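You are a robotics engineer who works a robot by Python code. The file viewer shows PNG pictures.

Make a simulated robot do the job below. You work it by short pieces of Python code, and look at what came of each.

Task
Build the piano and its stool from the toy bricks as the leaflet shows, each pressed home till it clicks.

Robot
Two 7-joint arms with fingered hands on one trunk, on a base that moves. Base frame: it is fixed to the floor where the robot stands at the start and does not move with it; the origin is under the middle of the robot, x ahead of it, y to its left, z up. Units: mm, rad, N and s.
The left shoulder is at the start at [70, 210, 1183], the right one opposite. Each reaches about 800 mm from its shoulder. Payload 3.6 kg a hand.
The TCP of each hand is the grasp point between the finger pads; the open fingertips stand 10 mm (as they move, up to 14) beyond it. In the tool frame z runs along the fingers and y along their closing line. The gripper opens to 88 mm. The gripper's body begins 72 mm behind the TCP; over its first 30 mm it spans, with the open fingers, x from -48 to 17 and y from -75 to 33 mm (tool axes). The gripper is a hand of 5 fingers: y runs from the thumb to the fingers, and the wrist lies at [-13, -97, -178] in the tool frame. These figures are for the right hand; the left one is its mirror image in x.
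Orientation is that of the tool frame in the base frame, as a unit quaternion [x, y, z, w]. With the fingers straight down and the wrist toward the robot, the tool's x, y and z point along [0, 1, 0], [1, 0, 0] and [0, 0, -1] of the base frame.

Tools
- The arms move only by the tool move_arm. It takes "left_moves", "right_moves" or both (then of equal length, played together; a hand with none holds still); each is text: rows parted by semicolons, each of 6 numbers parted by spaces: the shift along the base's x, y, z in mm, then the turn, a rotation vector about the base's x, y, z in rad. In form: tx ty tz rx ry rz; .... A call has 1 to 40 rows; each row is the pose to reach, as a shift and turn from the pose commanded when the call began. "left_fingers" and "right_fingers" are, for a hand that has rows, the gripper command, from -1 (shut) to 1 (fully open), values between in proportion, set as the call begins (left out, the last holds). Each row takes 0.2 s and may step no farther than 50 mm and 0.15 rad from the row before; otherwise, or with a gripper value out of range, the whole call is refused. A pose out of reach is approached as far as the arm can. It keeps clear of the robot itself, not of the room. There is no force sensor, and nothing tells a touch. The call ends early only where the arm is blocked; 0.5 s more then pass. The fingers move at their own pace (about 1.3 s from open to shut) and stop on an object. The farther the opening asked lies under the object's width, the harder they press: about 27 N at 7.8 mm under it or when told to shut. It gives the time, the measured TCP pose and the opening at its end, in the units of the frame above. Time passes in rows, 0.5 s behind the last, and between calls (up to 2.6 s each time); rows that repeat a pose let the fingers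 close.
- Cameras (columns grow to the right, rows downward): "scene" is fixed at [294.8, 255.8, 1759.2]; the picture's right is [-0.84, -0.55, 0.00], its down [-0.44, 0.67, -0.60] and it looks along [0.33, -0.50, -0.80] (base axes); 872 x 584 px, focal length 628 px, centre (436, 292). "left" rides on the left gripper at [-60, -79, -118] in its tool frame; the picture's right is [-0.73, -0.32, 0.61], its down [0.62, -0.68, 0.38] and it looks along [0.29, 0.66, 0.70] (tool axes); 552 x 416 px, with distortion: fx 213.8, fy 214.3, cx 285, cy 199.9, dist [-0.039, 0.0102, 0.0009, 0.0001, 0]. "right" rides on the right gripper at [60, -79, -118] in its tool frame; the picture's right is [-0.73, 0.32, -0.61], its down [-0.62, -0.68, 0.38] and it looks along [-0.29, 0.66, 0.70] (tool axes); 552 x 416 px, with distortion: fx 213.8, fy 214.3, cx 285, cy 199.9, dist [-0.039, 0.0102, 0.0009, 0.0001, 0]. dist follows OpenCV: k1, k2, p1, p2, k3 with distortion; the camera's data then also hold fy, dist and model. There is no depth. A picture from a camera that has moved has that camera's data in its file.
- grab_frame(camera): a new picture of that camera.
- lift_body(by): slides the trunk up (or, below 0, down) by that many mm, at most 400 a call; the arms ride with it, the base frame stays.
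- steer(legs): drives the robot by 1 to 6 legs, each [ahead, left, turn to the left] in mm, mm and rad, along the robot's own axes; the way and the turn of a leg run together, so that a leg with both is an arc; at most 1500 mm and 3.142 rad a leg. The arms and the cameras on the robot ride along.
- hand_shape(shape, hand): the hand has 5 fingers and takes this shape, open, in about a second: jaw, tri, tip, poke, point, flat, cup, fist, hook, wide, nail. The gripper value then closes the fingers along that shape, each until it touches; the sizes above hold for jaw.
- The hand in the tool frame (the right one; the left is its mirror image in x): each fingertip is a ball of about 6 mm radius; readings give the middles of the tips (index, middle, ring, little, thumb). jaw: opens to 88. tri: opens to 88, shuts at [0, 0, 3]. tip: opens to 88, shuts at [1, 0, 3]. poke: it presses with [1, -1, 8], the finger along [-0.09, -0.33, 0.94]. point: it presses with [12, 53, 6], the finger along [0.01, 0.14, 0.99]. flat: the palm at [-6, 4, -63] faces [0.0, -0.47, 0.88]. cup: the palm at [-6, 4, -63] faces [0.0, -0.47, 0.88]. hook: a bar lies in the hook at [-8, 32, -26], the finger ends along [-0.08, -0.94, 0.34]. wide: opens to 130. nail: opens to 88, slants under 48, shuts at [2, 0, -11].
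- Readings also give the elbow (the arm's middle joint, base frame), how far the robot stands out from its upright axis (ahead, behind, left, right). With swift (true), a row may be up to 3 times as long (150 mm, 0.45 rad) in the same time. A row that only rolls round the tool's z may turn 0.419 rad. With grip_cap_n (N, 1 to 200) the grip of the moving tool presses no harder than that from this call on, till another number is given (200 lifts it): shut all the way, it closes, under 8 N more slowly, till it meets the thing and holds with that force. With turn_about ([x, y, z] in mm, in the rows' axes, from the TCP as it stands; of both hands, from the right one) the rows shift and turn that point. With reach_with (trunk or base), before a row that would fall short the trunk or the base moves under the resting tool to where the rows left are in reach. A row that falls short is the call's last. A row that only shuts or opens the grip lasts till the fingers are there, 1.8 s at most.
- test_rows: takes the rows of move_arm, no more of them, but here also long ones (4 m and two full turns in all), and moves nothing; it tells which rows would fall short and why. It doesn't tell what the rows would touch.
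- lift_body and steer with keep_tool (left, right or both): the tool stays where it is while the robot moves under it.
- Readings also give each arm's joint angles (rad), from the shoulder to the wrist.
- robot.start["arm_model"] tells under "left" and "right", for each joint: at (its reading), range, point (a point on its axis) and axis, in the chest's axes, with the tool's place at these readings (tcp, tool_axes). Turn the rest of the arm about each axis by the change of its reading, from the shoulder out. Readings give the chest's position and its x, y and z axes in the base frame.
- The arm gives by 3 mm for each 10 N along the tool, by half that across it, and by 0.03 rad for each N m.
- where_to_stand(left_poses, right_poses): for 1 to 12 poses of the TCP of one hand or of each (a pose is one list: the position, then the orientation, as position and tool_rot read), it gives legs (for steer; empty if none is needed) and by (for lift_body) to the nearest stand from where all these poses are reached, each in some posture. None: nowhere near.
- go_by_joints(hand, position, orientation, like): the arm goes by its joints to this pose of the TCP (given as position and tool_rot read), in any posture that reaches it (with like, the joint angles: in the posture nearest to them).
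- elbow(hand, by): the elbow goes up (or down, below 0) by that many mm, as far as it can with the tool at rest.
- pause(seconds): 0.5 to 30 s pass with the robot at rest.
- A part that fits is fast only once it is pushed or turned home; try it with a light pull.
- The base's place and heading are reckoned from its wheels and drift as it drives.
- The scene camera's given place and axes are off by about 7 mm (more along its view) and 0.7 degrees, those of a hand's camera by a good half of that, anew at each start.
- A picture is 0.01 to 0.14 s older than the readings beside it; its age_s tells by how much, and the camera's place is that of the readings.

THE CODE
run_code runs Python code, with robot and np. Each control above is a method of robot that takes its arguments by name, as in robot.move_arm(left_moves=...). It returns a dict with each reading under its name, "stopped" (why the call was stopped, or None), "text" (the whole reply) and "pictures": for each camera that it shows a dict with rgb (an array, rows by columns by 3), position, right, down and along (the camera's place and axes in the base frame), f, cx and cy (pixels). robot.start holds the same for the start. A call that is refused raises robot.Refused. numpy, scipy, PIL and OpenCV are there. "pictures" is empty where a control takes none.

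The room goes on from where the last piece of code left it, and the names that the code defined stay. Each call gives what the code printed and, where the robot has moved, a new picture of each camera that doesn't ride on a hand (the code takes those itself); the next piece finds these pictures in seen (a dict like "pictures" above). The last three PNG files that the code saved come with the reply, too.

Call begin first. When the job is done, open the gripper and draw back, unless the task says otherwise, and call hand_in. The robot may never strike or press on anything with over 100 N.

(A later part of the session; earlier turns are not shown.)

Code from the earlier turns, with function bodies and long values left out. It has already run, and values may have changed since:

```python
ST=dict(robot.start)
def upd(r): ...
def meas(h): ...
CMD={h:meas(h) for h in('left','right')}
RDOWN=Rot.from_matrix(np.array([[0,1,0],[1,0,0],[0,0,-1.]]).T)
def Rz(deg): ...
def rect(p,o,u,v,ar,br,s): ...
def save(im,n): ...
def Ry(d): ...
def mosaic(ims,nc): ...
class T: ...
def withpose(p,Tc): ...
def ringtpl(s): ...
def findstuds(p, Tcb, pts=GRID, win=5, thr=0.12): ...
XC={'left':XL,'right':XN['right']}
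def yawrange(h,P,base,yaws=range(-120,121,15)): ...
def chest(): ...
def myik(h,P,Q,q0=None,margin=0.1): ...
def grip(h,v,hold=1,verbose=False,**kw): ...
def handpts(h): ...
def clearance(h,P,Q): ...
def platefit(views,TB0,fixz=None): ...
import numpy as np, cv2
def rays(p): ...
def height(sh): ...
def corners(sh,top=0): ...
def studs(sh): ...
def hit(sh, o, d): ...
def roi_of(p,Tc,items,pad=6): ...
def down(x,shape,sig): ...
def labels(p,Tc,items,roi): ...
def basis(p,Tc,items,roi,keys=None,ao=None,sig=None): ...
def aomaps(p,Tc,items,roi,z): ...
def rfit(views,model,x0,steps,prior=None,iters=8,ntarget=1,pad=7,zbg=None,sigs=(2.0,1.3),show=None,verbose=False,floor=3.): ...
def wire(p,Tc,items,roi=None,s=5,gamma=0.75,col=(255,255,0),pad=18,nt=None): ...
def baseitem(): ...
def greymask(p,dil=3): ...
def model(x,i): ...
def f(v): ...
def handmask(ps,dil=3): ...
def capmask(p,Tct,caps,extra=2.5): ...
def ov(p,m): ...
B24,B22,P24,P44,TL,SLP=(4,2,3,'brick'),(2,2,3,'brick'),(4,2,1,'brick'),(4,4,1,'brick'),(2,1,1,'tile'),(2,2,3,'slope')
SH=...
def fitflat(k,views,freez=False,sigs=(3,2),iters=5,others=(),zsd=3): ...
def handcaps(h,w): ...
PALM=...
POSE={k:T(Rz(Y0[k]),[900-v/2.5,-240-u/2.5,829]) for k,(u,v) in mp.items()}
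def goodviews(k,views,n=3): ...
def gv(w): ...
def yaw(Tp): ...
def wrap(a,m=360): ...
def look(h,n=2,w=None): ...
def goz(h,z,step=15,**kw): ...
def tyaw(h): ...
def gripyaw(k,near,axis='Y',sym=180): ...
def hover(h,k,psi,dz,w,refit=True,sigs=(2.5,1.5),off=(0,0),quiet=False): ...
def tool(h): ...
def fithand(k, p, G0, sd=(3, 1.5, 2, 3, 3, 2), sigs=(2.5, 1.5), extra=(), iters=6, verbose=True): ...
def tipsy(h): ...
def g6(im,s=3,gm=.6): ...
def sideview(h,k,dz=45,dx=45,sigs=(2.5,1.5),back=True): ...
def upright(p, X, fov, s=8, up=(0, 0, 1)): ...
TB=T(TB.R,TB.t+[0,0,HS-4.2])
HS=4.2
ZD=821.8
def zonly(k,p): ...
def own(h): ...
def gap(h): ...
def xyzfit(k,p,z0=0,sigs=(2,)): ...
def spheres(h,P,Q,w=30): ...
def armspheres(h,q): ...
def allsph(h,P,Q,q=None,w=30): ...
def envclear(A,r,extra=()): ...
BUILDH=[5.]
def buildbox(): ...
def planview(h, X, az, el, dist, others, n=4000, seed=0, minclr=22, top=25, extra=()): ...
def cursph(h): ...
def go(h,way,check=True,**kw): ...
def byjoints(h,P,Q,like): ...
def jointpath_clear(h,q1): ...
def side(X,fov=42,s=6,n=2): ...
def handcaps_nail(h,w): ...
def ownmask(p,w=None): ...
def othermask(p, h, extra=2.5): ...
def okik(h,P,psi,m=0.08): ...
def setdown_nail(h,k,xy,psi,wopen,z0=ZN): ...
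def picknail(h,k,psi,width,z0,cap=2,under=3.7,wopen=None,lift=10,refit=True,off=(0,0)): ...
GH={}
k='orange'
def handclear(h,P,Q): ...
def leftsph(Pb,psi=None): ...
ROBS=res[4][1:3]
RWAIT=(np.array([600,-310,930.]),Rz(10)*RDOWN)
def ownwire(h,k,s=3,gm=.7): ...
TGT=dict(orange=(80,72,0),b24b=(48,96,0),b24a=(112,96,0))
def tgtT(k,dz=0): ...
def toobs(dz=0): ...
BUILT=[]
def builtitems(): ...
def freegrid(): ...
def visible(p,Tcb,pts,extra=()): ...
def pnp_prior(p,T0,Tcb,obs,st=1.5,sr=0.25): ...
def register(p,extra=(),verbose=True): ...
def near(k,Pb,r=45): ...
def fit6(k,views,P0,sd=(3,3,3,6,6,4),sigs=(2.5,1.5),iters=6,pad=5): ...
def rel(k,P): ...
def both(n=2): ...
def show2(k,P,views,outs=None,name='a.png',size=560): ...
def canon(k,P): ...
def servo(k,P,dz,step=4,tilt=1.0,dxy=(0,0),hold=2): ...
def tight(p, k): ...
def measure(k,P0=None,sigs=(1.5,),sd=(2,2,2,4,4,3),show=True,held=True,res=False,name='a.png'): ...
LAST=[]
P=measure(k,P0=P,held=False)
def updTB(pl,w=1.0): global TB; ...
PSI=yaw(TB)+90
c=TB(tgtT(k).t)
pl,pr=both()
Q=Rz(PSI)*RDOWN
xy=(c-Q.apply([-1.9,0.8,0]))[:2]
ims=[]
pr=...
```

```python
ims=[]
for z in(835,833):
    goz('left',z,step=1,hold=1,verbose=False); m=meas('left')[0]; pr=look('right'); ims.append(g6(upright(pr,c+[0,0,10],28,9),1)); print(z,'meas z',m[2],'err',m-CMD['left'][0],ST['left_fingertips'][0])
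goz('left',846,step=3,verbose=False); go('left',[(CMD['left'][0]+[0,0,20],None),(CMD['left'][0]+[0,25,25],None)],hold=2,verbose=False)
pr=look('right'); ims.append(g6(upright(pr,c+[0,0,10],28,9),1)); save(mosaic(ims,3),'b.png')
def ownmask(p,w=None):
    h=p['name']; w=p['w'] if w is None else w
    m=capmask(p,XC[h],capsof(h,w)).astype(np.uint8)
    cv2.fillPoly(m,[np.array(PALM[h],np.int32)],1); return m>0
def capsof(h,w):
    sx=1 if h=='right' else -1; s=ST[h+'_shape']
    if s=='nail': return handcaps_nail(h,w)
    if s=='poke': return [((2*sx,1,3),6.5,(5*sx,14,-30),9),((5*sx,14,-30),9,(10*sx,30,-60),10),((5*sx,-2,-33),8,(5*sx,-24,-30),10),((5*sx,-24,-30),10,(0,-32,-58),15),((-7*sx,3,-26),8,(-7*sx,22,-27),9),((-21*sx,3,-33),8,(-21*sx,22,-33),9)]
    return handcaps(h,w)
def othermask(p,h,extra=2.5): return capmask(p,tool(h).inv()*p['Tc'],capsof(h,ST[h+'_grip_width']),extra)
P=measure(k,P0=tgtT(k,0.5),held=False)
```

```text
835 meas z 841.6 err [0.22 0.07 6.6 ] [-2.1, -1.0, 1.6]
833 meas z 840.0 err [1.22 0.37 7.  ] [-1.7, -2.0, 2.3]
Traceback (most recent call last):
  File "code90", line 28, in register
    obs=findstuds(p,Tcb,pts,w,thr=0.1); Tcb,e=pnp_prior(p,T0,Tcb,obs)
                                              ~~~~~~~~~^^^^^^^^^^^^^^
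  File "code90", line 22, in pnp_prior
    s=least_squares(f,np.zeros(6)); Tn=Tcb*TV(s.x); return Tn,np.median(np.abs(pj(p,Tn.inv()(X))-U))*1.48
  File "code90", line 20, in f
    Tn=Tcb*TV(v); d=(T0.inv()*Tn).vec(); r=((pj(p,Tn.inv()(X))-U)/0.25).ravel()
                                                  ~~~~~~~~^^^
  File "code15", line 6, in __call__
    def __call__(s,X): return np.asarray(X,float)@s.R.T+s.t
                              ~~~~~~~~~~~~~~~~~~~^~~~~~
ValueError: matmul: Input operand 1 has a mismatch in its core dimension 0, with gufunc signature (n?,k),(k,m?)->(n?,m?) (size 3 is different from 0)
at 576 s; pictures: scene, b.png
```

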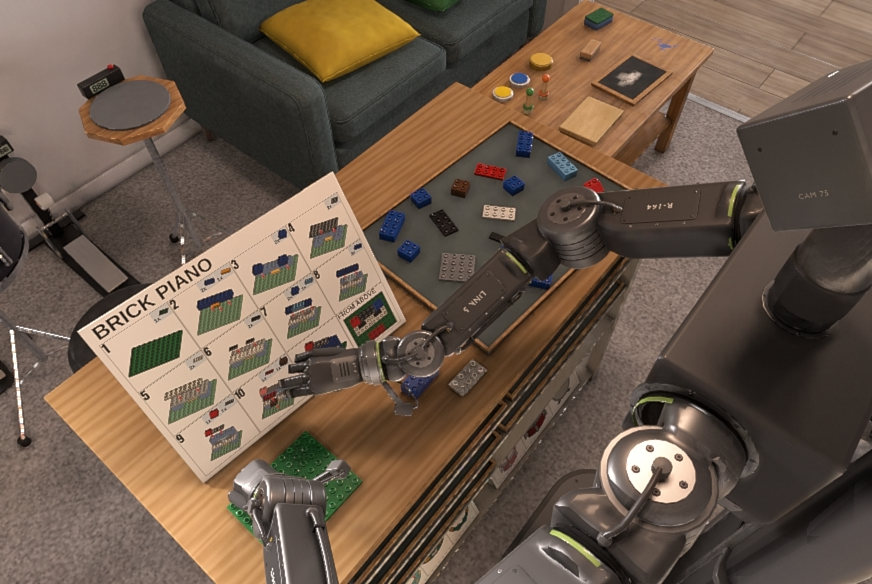

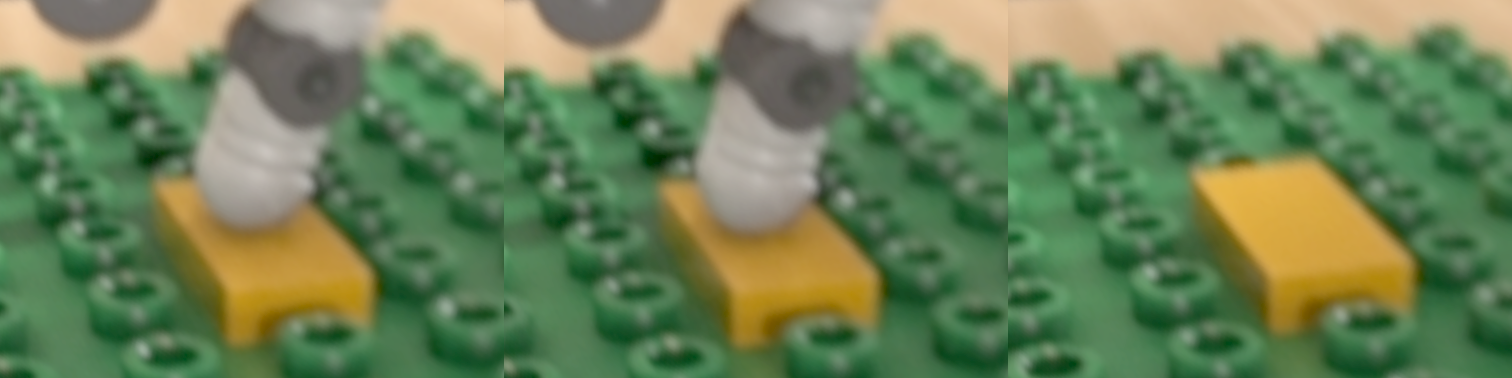

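```python
def coarse_reg(p,Tcb,pts,rng=7.5):
    s=3; x0,x1,y0,y1=-16,176,-16,144
    im=rect(withpose(p,Tcb),np.array([0,0,HS]),np.array([1.,0,0]),np.array([0,1.,0]),(x0,x1),(y0,y1),s).astype(np.float32)
    sc=np.clip(cv2.filter2D(np.log(np.minimum(im[...,1],150)+15),-1,ringtpl(s)),-0.3,0.5); best=(-9,)
    c=pts[:,:2].mean(0); dd=np.arange(-rng,rng+.1,0.5); DX,DY=np.meshgrid(dd,dd)
    for a in np.arange(-4,4.1,1.0):
        q=(pts[:,:2]-c)@Rz(a).as_matrix()[:2,:2].T+c
        u=np.clip(np.round((q[:,0,None,None]+DX-x0)*s).astype(int),0,sc.shape[1]-1); v=np.clip(np.round((y1-q[:,1,None,None]-DY)*s).astype(int),0,sc.shape[0]-1)
        m=sc[v,u].mean(0); j,i=np.unravel_index(m.argmax(),m.shape)
        if m[j,i]>best[0]: best=(m[j,i],a,DX[j,i],DY[j,i])
    _,a,dx,dy=best; c3=np.r_[c,0]; M=T(t=c3+[dx,dy,0])*T(Rz(a))*T(t=-c3); return M.inv()*Tcb
def register(p,extra=(),verbose=True):
    T0=TB.inv()*p['Tc']
    def pts_(Tcb):
        pts=visible(p,Tcb,freegrid(),extra)
        return pts[np.linalg.norm(pts-Tcb.t,axis=1)<RMAX[p['name']]]
    Tcb=coarse_reg(p,T0,pts_(T0))
    if np.linalg.norm((T0*Tcb.inv())((80,64,0))-[80,64,0])>2.5: T0=Tcb
    for w in(2.5,1.5):
        obs=findstuds(p,Tcb,pts_(Tcb),w,thr=0.1); Tcb,e=pnp_prior(p,T0,Tcb,obs)
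    p['Tcb']=Tcb; p['obs']=obs; D=TB.inv()*p['Tc']*Tcb.inv()
    if verbose: print(' reg',p['name'],len(obs),'studs',round(e,2),'px; plate centre seen off by',D((80,64,0))-[80,64,0],'rot',D.vec()[3:])
    return Tcb
RMAX={'left':260,'right':235}
P=measure(k,P0=tgtT(k,0.5),held=False); print(updTB(LAST[0])); PSI=yaw(TB)+90
```

```text
orange off [-0.24 -0.08  0.11  0.99  0.35  0.14] sd [0.09 0.07 0.09 0.39 0.29 0.24] rms [6.1, 6.5] studs 55 32 cmd-true [-1.18  4.63 -1.09]
T(t=[595.06 208.87 828.2 ], ypr=[-96.45   0.     0.  ])
at 576 s; pictures: a.png
```

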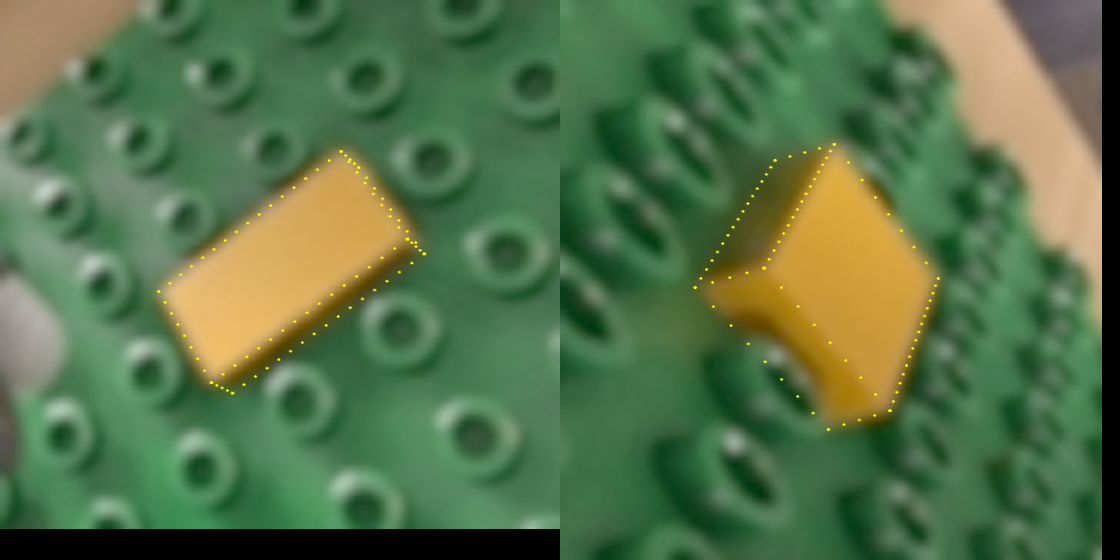

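```python
BUILT.append('orange')
OBSDZ=[0]
def toobs(dz=0):
    OBSDZ[0]=dz; P,Q=ROBS; P=P+[0,0,dz]
    if ST['right_shape']!='tri': upd(robot.hand_shape(shape='tri',hand='right'))
    go('right',[((600,-130,930+dz),Rz(20)*RDOWN),(P+[-50,-70,30],Q),(P,Q)],step=30,hold=2,fingers=gv(8),verbose=False)
def fromobs():
    P,Q=CMD['right']
    go('right',[(P+[-50,-70,30],Q),((600,-130,930+OBSDZ[0]),Rz(20)*RDOWN),RWAIT],step=35,verbose=False)
ZTRI={('right','tray'):837.5,('right','table'):829.1,('left','table'):830.3}
def where(k): return 'tray' if POSE[k].t[1]<-245 else 'table'
def pickbrick(h,k,psi,width=31.7,hc=11,cap=7,lift=30,off=(0,0),wopen=None,sigs=(3,2.5,1.5),others=()):
    if ST[h+'_shape']!='tri': upd(robot.hand_shape(shape='tri',hand=h))
    z0=ZTRI[h,where(k)]+hc-6; grip(h,gv(wopen or width+15),hold=1,grip_cap_n=cap)
    f=lambda:POSE[k].t[:2]+Rz(psi).apply([off[1],off[0],0])[:2]
    zc=max(CMD[h][0][2],z0+45); sx=-1 if h=='right' else 1
    go(h,[(np.r_[CMD[h][0][:2],zc],None),(np.r_[f(),zc],Rz(psi)*RDOWN),(np.r_[f()+(Rz(psi)*RDOWN).apply([sx*18,0,0])[:2],z0+34],None)],step=30,hold=2,verbose=False)
    p=look(h); y0=yaw(POSE[k]); fitflat(k,[p],sigs=sigs,others=others); psi+=wrap(yaw(POSE[k])-y0)
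    roi=roi_of(p,p['Tc'],[(SH[k],POSE[k])],60); u,v=(roi[0]+roi[2])//2,(roi[1]+roi[3])//2
    ims=[wire(p,p['Tc'],[(SH[k],POSE[k])],roi=(max(0,u-80),max(0,v-80),max(0,u-80)+160,max(0,v-80)+160),s=2.5,gamma=.65)]
    go(h,[(np.r_[f(),z0+30],Rz(psi)*RDOWN),(np.r_[f(),z0],None)],step=10,hold=1,verbose=False); e=meas(h)[0]-CMD[h][0]
    if e[2]>2.5: print('!! blocked on the way down',e); goz(h,z0+35); return ims
    GH[h]=tool(h).inv()*POSE[k]
    grip(h,gv(width+5),hold=1); grip(h,-1,hold=4,grip_cap_n=cap)
    goz(h,z0+lift,step=8,hold=1,verbose=False); print(k,'gap',gap(h),tipsy(h)); ims.append(ownwire(h,k,2.5,.65))
    return ims
fromobs()
k='b24b'; goz('left',900,verbose=False); ims=pickbrick('left',k,gripyaw(k,0)); save(mosaic(ims,2),'a.png')
```

```text
b24b T(t=[ 599.93 -138.49  821.97], ypr=[-93.97   0.     0.  ]) d [-1.07  1.52  1.47] sd [0.07 0.08 0.15] rms [5.6]
b24b gap 27.3 w 27.2 idx [-6.4 18.3  4. ] mid [ 8.1 18.9  2.9] th [  0.4 -21.3   2. ]
at 593 s; pictures: scene, a.png
```

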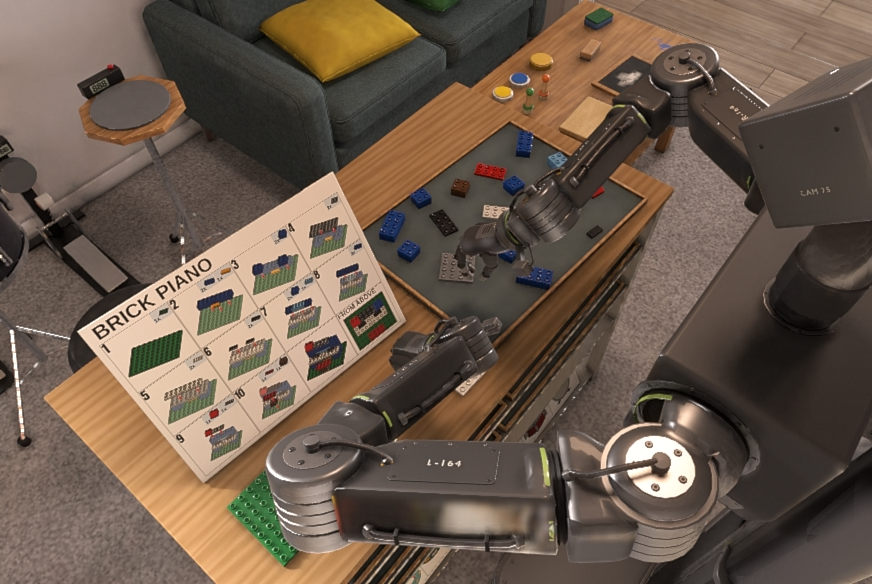

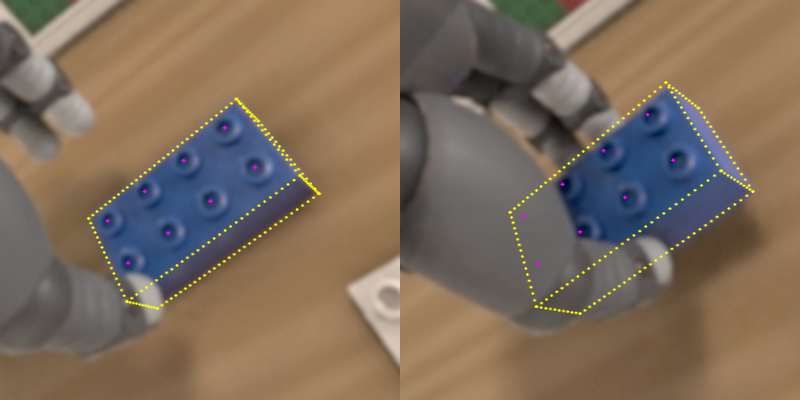

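```python
def carry(k,dz=16,zc=None,step=18,psi=None):
    best=None
    for a in((0,180) if SH[k][0]!=SH[k][1] else ((0,) if SH[k][3]=='slope' else (0,90,180,270))):
        Tt=TB*tgtT(k,dz)*T(Rz(a))*GH['left'].inv(); d=(Tt.q*((Rz(psi)*RDOWN) if psi is not None else CMD['left'][1]).inv()).magnitude()
        if best is None or d<best[0]: best=(d,Tt,a)
    _,Tt,a=best; GH['left']=GH['left']*T(Rz(-a)); zc=zc or max(Tt.t[2]+12,TB.t[2]+BUILDH[0]+35,875)
    go('left',[(np.r_[CMD['left'][0][:2],zc],None),(np.r_[Tt.t[:2],zc],Tt.q),(Tt.t,None)],step=step,astep=0.07,hold=1,verbose=False)
def putbrick(k,xy,psi,width=31.7,hc=11):
    h='right'; z0=ZTRI[h,'table']+hc-6
    go(h,[(np.r_[CMD[h][0][:2],895],None),((600,-300,895),Rz(0.5*(tyaw(h)+psi))*RDOWN),(np.r_[xy,890],Rz(psi)*RDOWN),(np.r_[xy,z0+10],None)],step=22,astep=0.09,verbose=False)
    goz(h,z0+0.3,step=4,hold=1,verbose=False); print('carried: gap',gap(h)); Pn=tool(h)*GH[h]; POSE[k]=T(Rz(yaw(Pn)),np.r_[Pn.t[:2],ZD])
    grip(h,gv(width+14),hold=3); goz(h,z0+45,step=12,verbose=False)
carry(k,20)
k2='b24a'; ims=pickbrick('right',k2,gripyaw(k2,100)); save(mosaic(ims,2),'b.png')
```

```text
b24a T(t=[ 540.97 -427.41  830.3 ], ypr=[17.3  0.   0. ]) d [-0.48  0.7   0.06] sd [0.11 0.1  0.22] rms [6.5]
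b24a gap 22.6 w 19.9 idx [ 7.3 13.9  3.8] mid [-7.9 16.5  2.4] th [  0.  -20.    2.6]
at 611 s; pictures: scene, b.png
```

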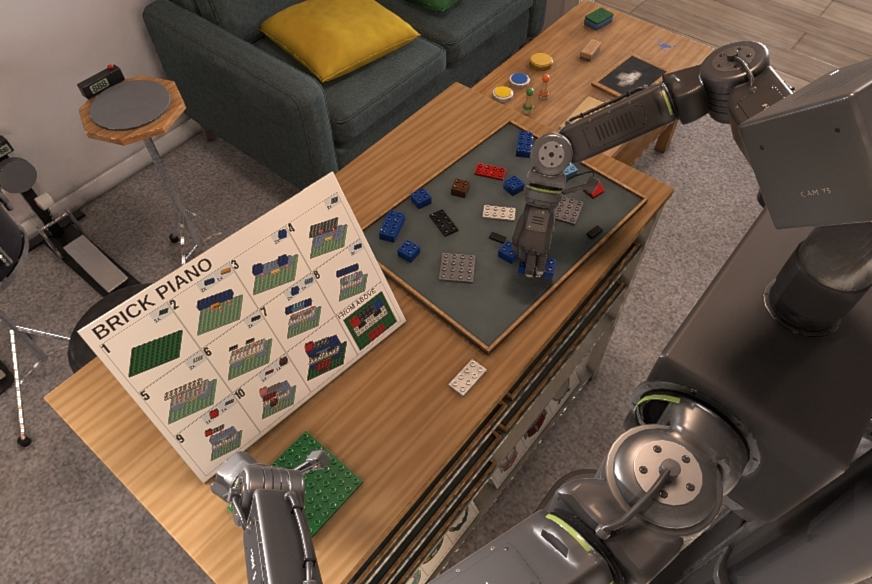

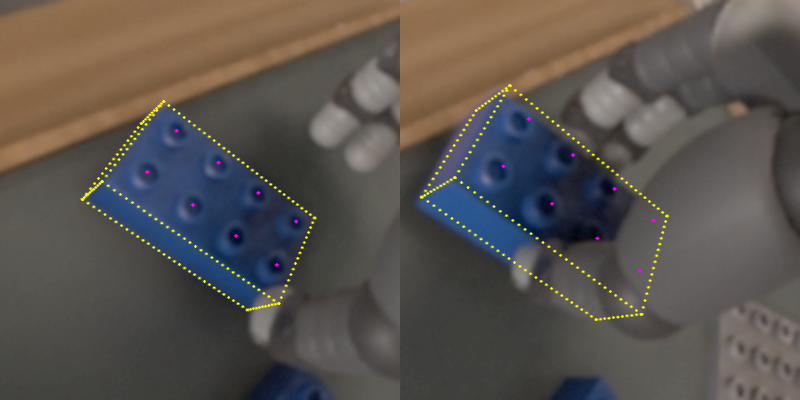

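```python
STG=np.array([600,-105.])
putbrick(k2,STG,PSI); toobs()
P=measure(k,sigs=(2.5,1.5),res=True)
```

```text
carried: gap 21.9
b24b off [  2.84   2.39  19.76   2.39 -14.42  -5.56] sd [0.41 0.45 0.49 1.3  0.75 0.72] rms [23.2, 21.1] studs 51 26 cmd-true [ 1.6  -0.8  -1.08]
at 627 s; pictures: scene, a.png, r.png
```

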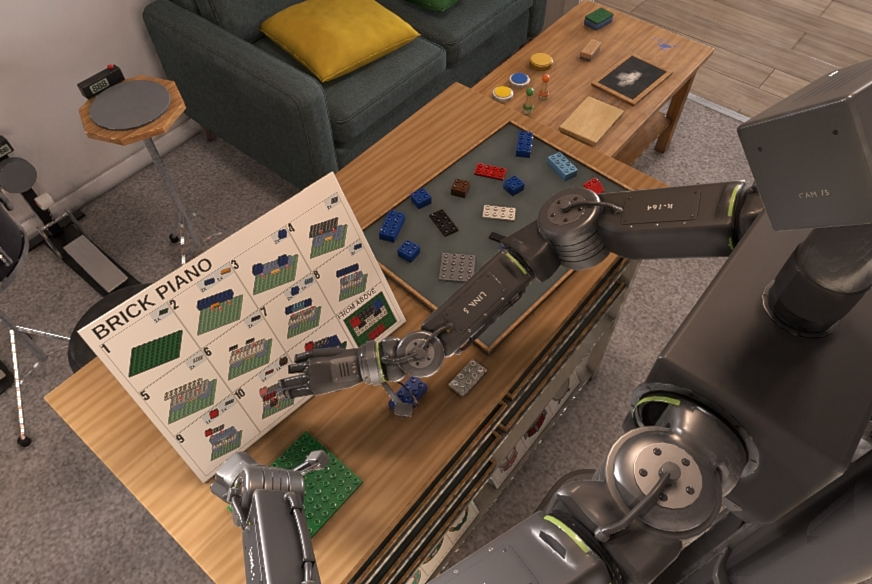

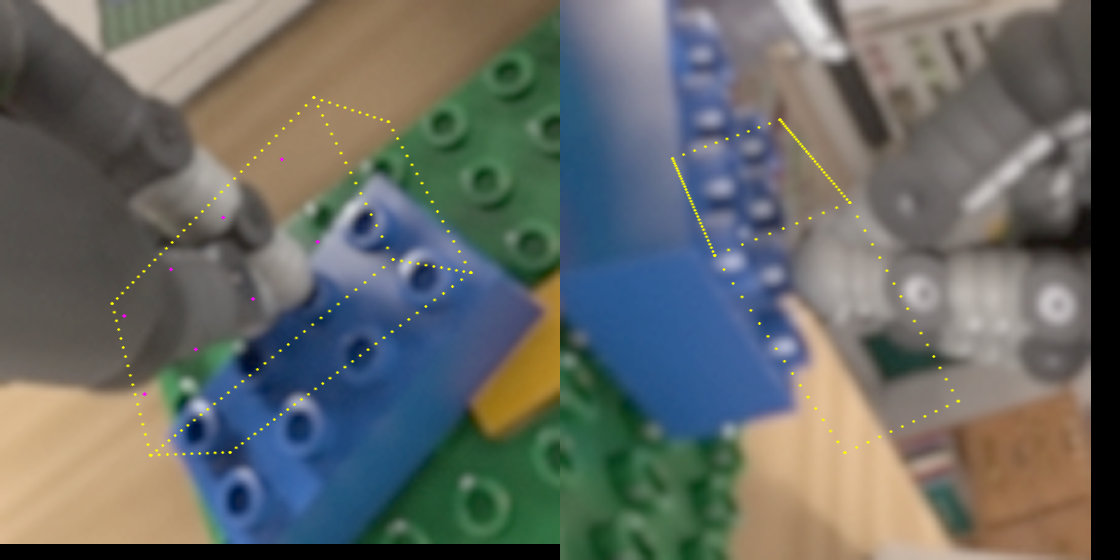

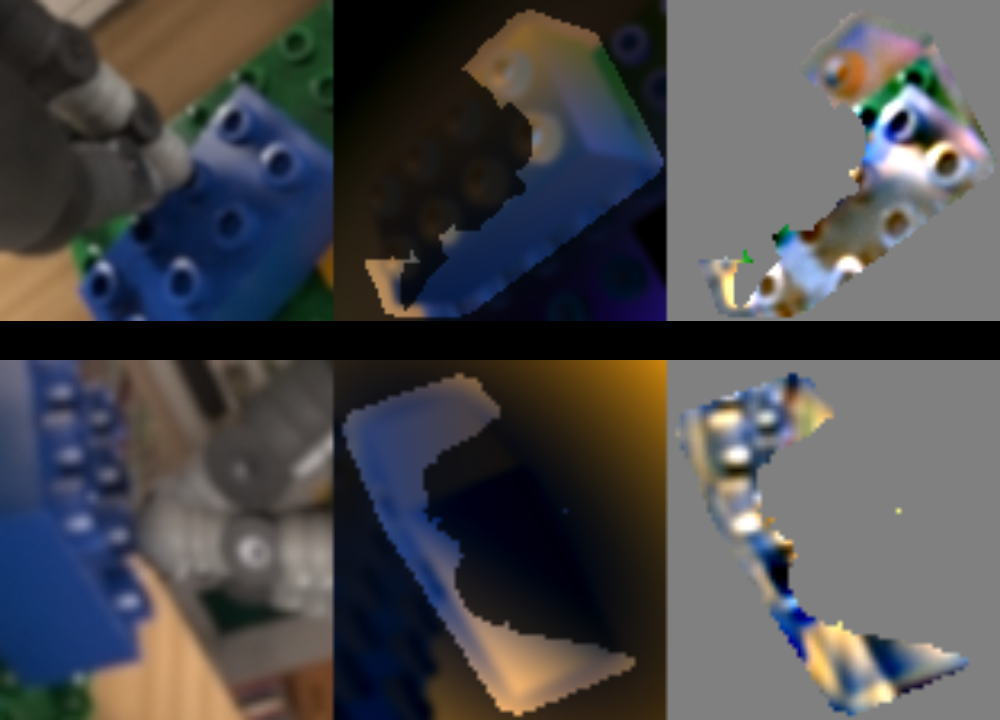

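```python
print(tipsy('left'))
goz('left',CMD['left'][0][2]+25,step=6,verbose=False); go('left',[(CMD['left'][0]+[0,25,0],None)],fingers=gv(46),hold=2,verbose=False)
pl,pr=both()
for p in(pl,pr): register(p,[(B24,T(Rz(15),[40,78,4]))])
im=rect(withpose(pl,pl['Tcb']),np.array([0,0,4.2+23.4]),np.array([1.,0,0]),np.array([0,1.,0]),(-10,110),(30,130),6)
save(mosaic([g6(im,1),g6(upright(pr,TB((48,85,15)),60,6),1)],2),'a.png')
```

```text
w 0.1 idx [-6.4 -0.4  2.1] mid [8.  1.5 2.2] th [-0.4 -0.1  1.9]
 reg left 49 studs 0.15 px; plate centre seen off by [ 1.11 -0.44 -0.48] rot [-0.    0.19 -0.03]
 reg right 26 studs 0.18 px; plate centre seen off by [ 1.78 -2.83  1.11] rot [-0.09  0.    0.07]
at 632 s; pictures: scene, a.png
```

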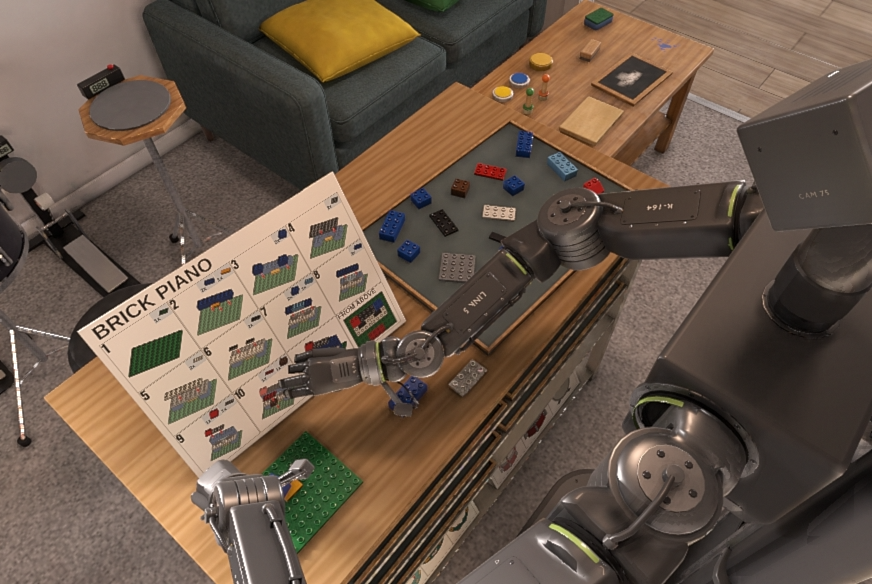

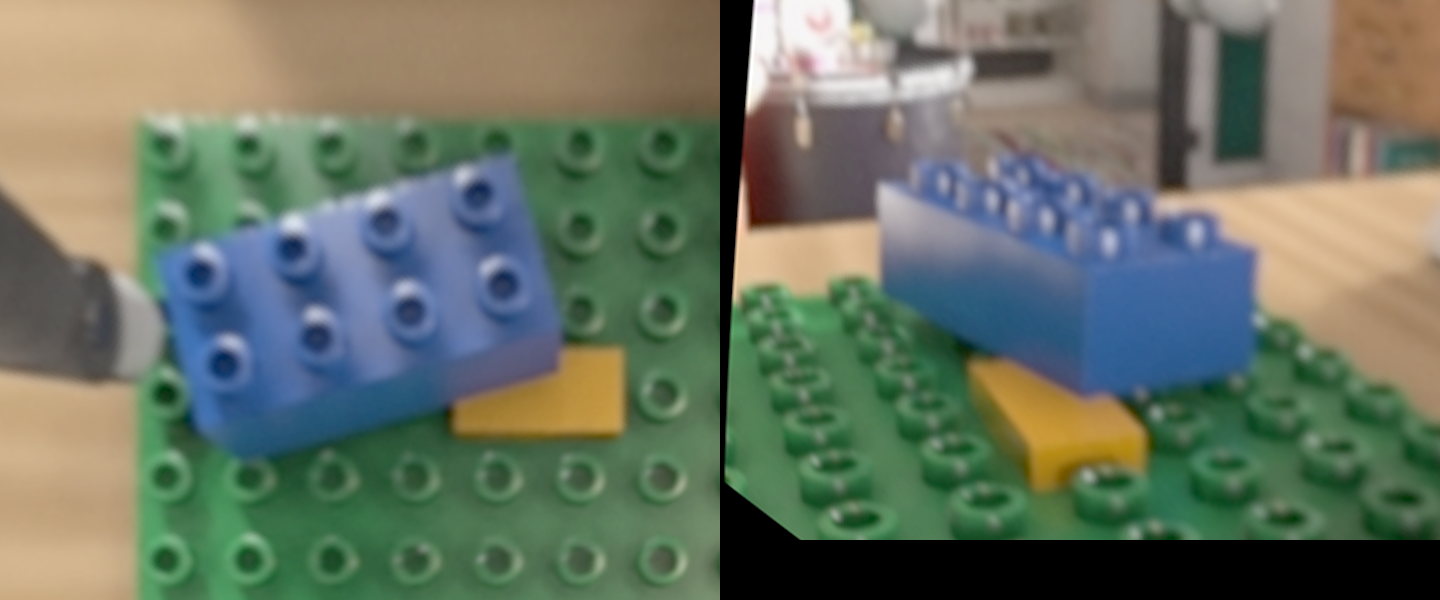

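```python
for p in(pl,pr): tight(p,k)
P,s,rms,outs=fit6(k,[pl,pr],T(Rz(16),[48.5,83.5,6]),sigs=(3,2.5,1.5)); print(P,rms)
Pw=TB*P; psi=yaw(Pw)+90; z0=Pw.t[2]+(830.3-ZD)+4.5
go('left',[(np.r_[Pw.t[:2],z0+30],Rz(psi)*RDOWN),(np.r_[Pw.t[:2],z0],None)],step=8,hold=1); GH['left']=tool('left').inv()*Pw
grip('left',gv(36),hold=1,grip_cap_n=4); grip('left',gv(24),hold=4,grip_cap_n=4); print(gap('left'),tipsy('left'))
goz('left',z0+5,step=3,hold=1,verbose=False); ims=[]
for i in range(4):
    ims.append(ownwire('left',k,2.4,.65)); print(gap('left'),tipsy('left'))
    if i<3: upd(robot.pause(seconds=7))
save(np.hstack(ims),'a.png')
```

```text
T(t=[48.68 81.98  5.5 ], ypr=[15.8   0.59 -2.16]) [15.1, 15.9]
left at [669.5 150.3 847.6] err [-1.56 -0.99  0.9 ] rot err [ 0.    0.   -0.02] w 46.0 t 633.8
27.3 w 28.0 idx [-7.8 18.7  3.5] mid [ 7.9 20.3  2.9] th [  0.4 -20.4   2.6]
27.8 w 27.3 idx [-7.1 19.8  3.9] mid [ 7.9 20.3  2.9] th [  0.4 -20.4   2.6]
27.4 w 26.6 idx [-6.4 18.9  3.3] mid [ 7.9 20.3  2.9] th [  0.4 -20.4   2.6]
27.2 w 27.3 idx [-7.4 18.6  3.1] mid [ 7.9 20.3  2.9] th [  0.4 -20.4   2.6]
28.9 w 26.6 idx [-7.3 19.9  4.5] mid [ 7.9 20.3  2.9] th [ -0.9 -21.4   2.8]
at 658 s; pictures: scene, a.png
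```

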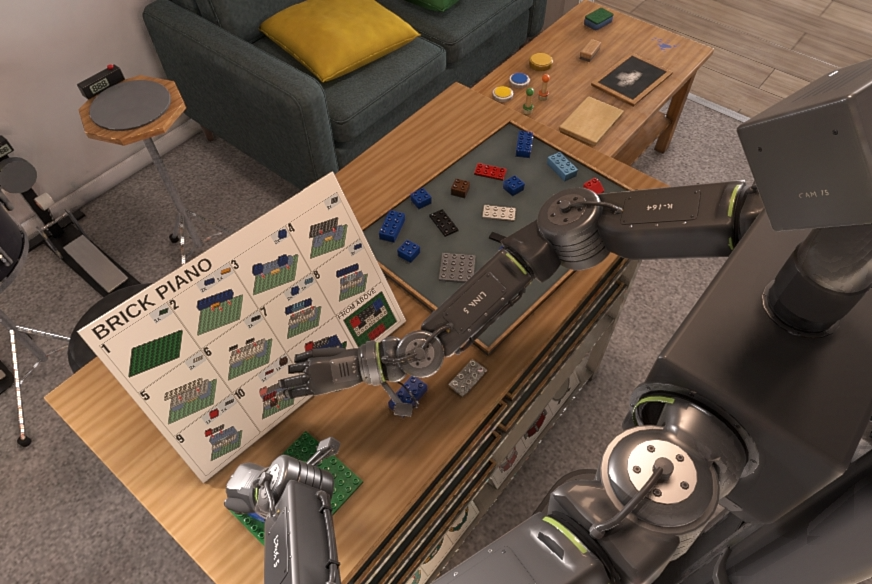

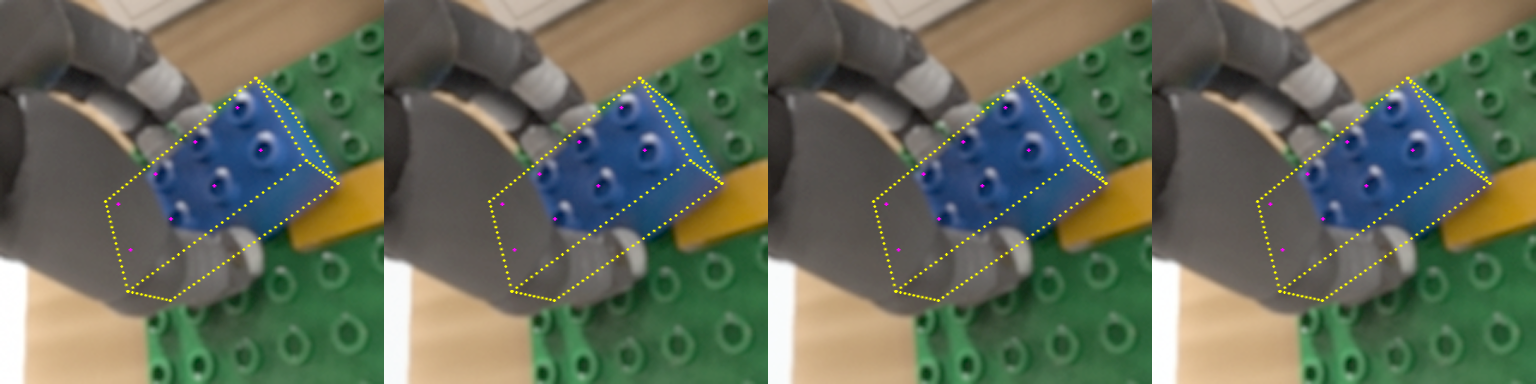

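```python
carry(k,13,zc=CMD['left'][0][2]+3,step=6); P=measure(k,sigs=(2.5,1.5),res=True)
```

```text
b24b off [ 0.28 -0.53 12.98 -1.89 -0.88  1.02] sd [0.14 0.13 0.12 0.33 0.23 0.23] rms [11.5, 10.0] studs 52 29 cmd-true [ 0.34 -0.65 -0.98]
at 660 s; pictures: scene, a.png, r.png
```

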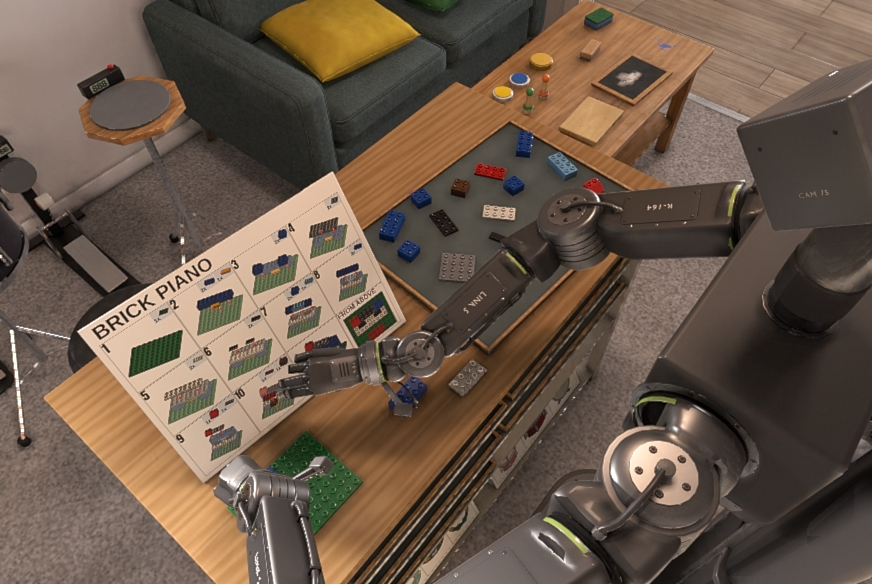

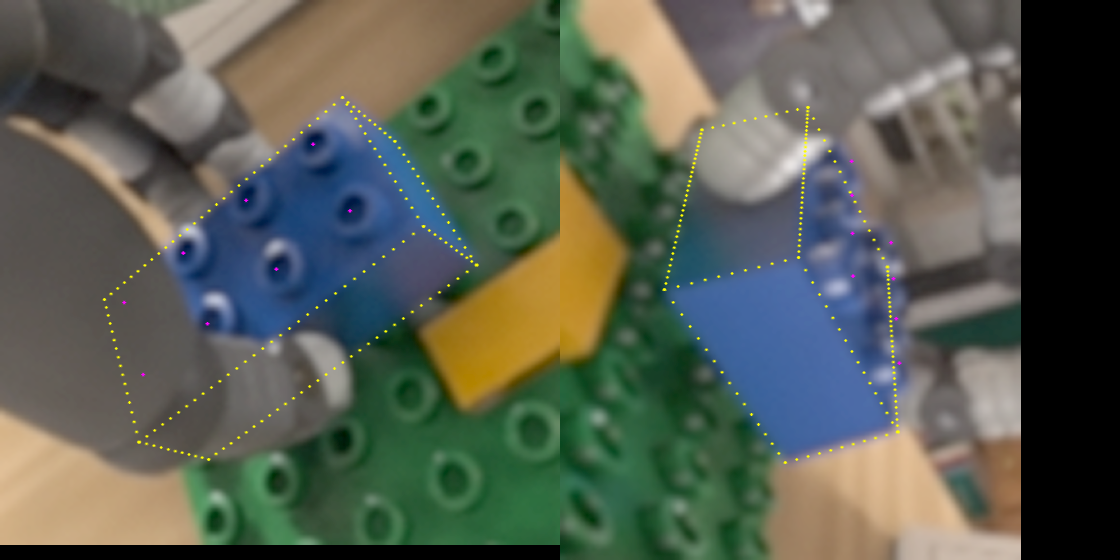

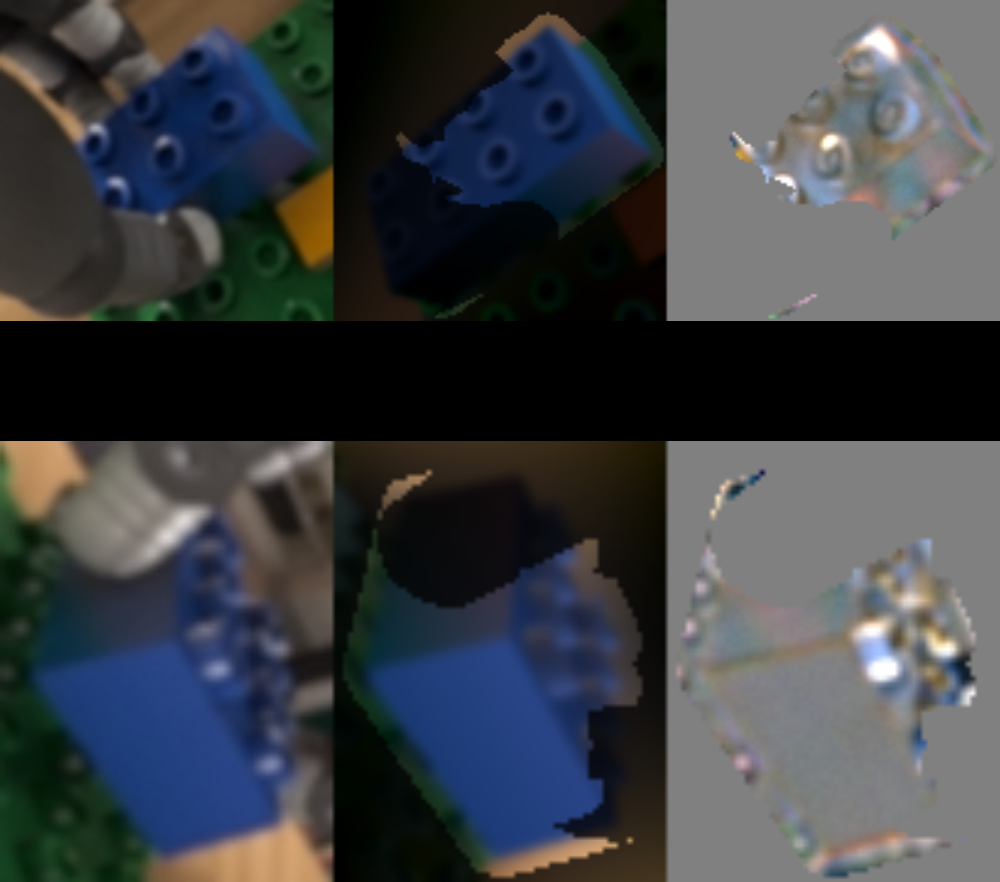

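```python
servo(k,P,8,dxy=(0,0.3)); P=measure(k,show=False)
servo(k,P,5.3,dxy=(0,0.2),tilt=0.7); P=measure(k,show=False)
servo(k,P,2.5,tilt=0,step=1.5); P=measure(k); print(meas('left')[0]-CMD['left'][0])
```

```text
b24b off [ 0.05  0.67  7.34  0.3  -0.63 -0.39] sd [0.14 0.14 0.12 0.34 0.23 0.23] rms [10.3, 10.4] studs 51 27 cmd-true [ 0.68 -0.6  -0.62]
b24b off [-0.4   0.78  6.02  0.11 -0.13 -0.54] sd [0.15 0.15 0.12 0.37 0.24 0.22] rms [10.2, 11.3] studs 48 27 cmd-true [ 1.02 -1.04 -1.48]
b24b off [ 0.09 -0.02  3.52  0.47 -0.53 -0.68] sd [0.13 0.14 0.12 0.33 0.25 0.24] rms [10.9, 9.8] studs 49 26 cmd-true [ 0.99 -0.66 -1.97]
[ 0.03 -0.98  1.84]
at 663 s; pictures: scene, a.png
```

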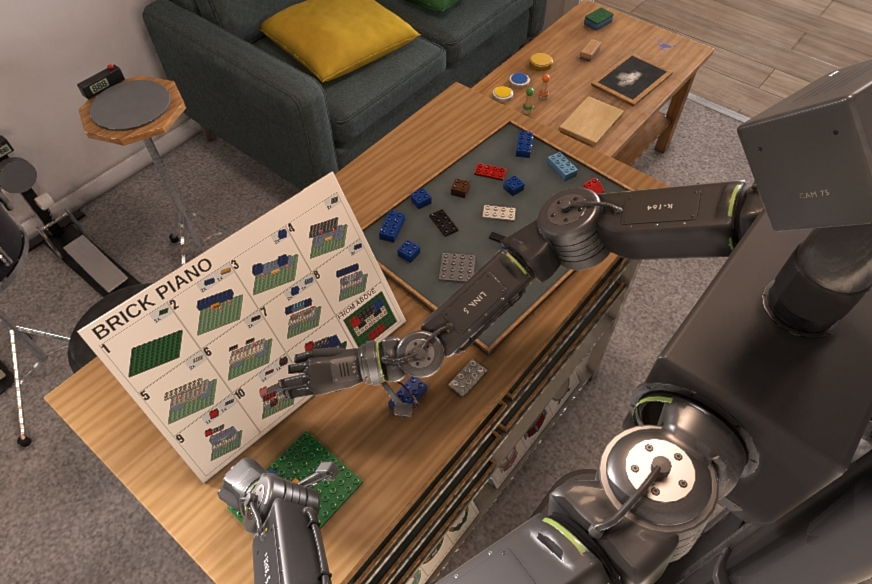

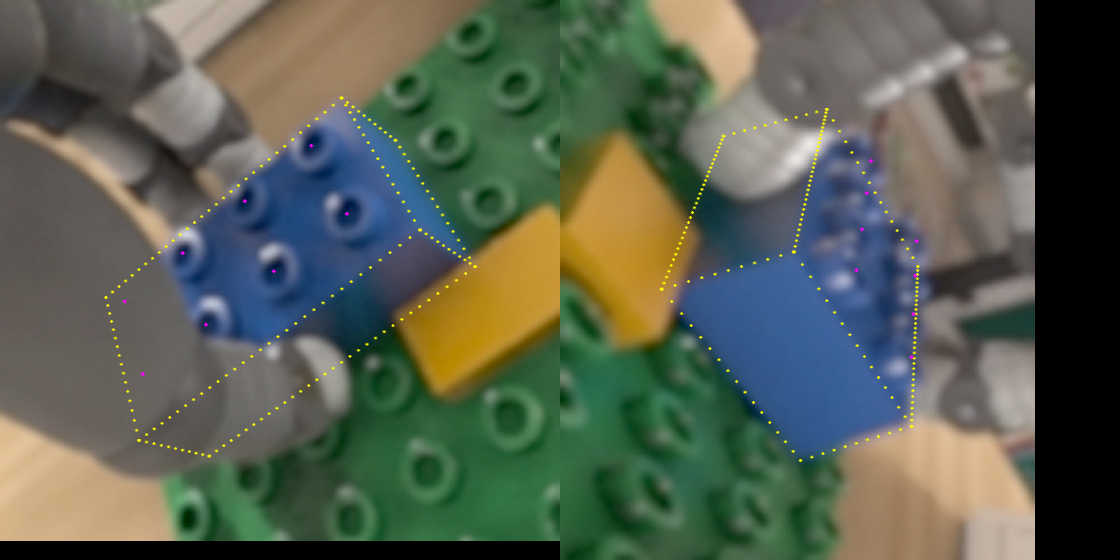

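```python
goz('left',CMD['left'][0][2]+0.8,step=1,verbose=False); grip('left',gv(42),hold=3); goz('left',CMD['left'][0][2]+26,step=6,verbose=False)
updTB(LAST[0]); PSI=yaw(TB)+90
ZOFF=830.3-ZD   # left TCP height over a surface that the tri fingertips touch
def topz(k): return TB.t[2]+TGT[k][2]+height(SH[k])+(0 if SH[k][3]=='tile' else 4.6)
def presstri(k,at=(0,0),depths=(0,4,8,12,16),w=3.5,psi=None,pitch=4,watch=True,lift=12):
    c=TB(np.array(TGT[k],float)+[at[0],at[1],0]); zt=topz(k)+ZOFF; psi=PSI if psi is None else psi
    Q=Rz(psi)*Ry(-pitch)*RDOWN; xy=(c-Q.apply([0,0,8]))[:2]; zc=max(CMD['left'][0][2],zt+10)
    go('left',[(np.r_[CMD['left'][0][:2],zc],None),(np.r_[xy,zc],Q)],fingers=gv(w),hold=3,step=15,verbose=False,grip_cap_n=200)
    go('left',[(np.r_[xy,zt+6],Q)],step=6,verbose=False); ims=[]; log=[]
    for d in depths:
        goz('left',zt-d,step=2,hold=1,verbose=False); m=meas('left')[0]; e=m-CMD['left'][0]; log.append(f'd{d}: z{m[2]-zt:+.1f} F{e[2]/0.3:.0f}')
        if watch: ims.append(g6(upright(look('right',1),np.r_[c[:2],topz(k)-height(SH[k])/2-2],36,5.5),1))
        if e[2]>21: break
    print(k,at,' | '.join(log),'|',tipsy('left'))
    goz('left',zt+2,step=3,verbose=False); goz('left',zt+lift,step=6,verbose=False); return ims
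ims=presstri(k,depths=(1,-1+3,5,8,11)); save(mosaic(ims,3),'b.png')
go('left',[(CMD['left'][0]+[0,30,12],None)],hold=2,verbose=False); P=measure(k,P0=tgtT(k,1.5),held=False)
```

```text
b24b (0, 0) d1: z+1.1 F7 | d2: z+1.1 F10 | d5: z+0.7 F19 | d8: z-2.8 F17 | d11: z-2.0 F30 | w 2.3 idx [-6.1  4.   2.2] mid [6.9 6.8 2.2] th [-0.9 -4.9  2.4]
b24b off [-0.08 -0.3  -0.2  -0.13 -0.11 -0.33] sd [0.11 0.09 0.11 0.31 0.24 0.16] rms [13.8, 12.6] studs 53 25 cmd-true [-0.42  0.51 -0.3 ]
at 678 s; pictures: scene, b.png, a.png
```

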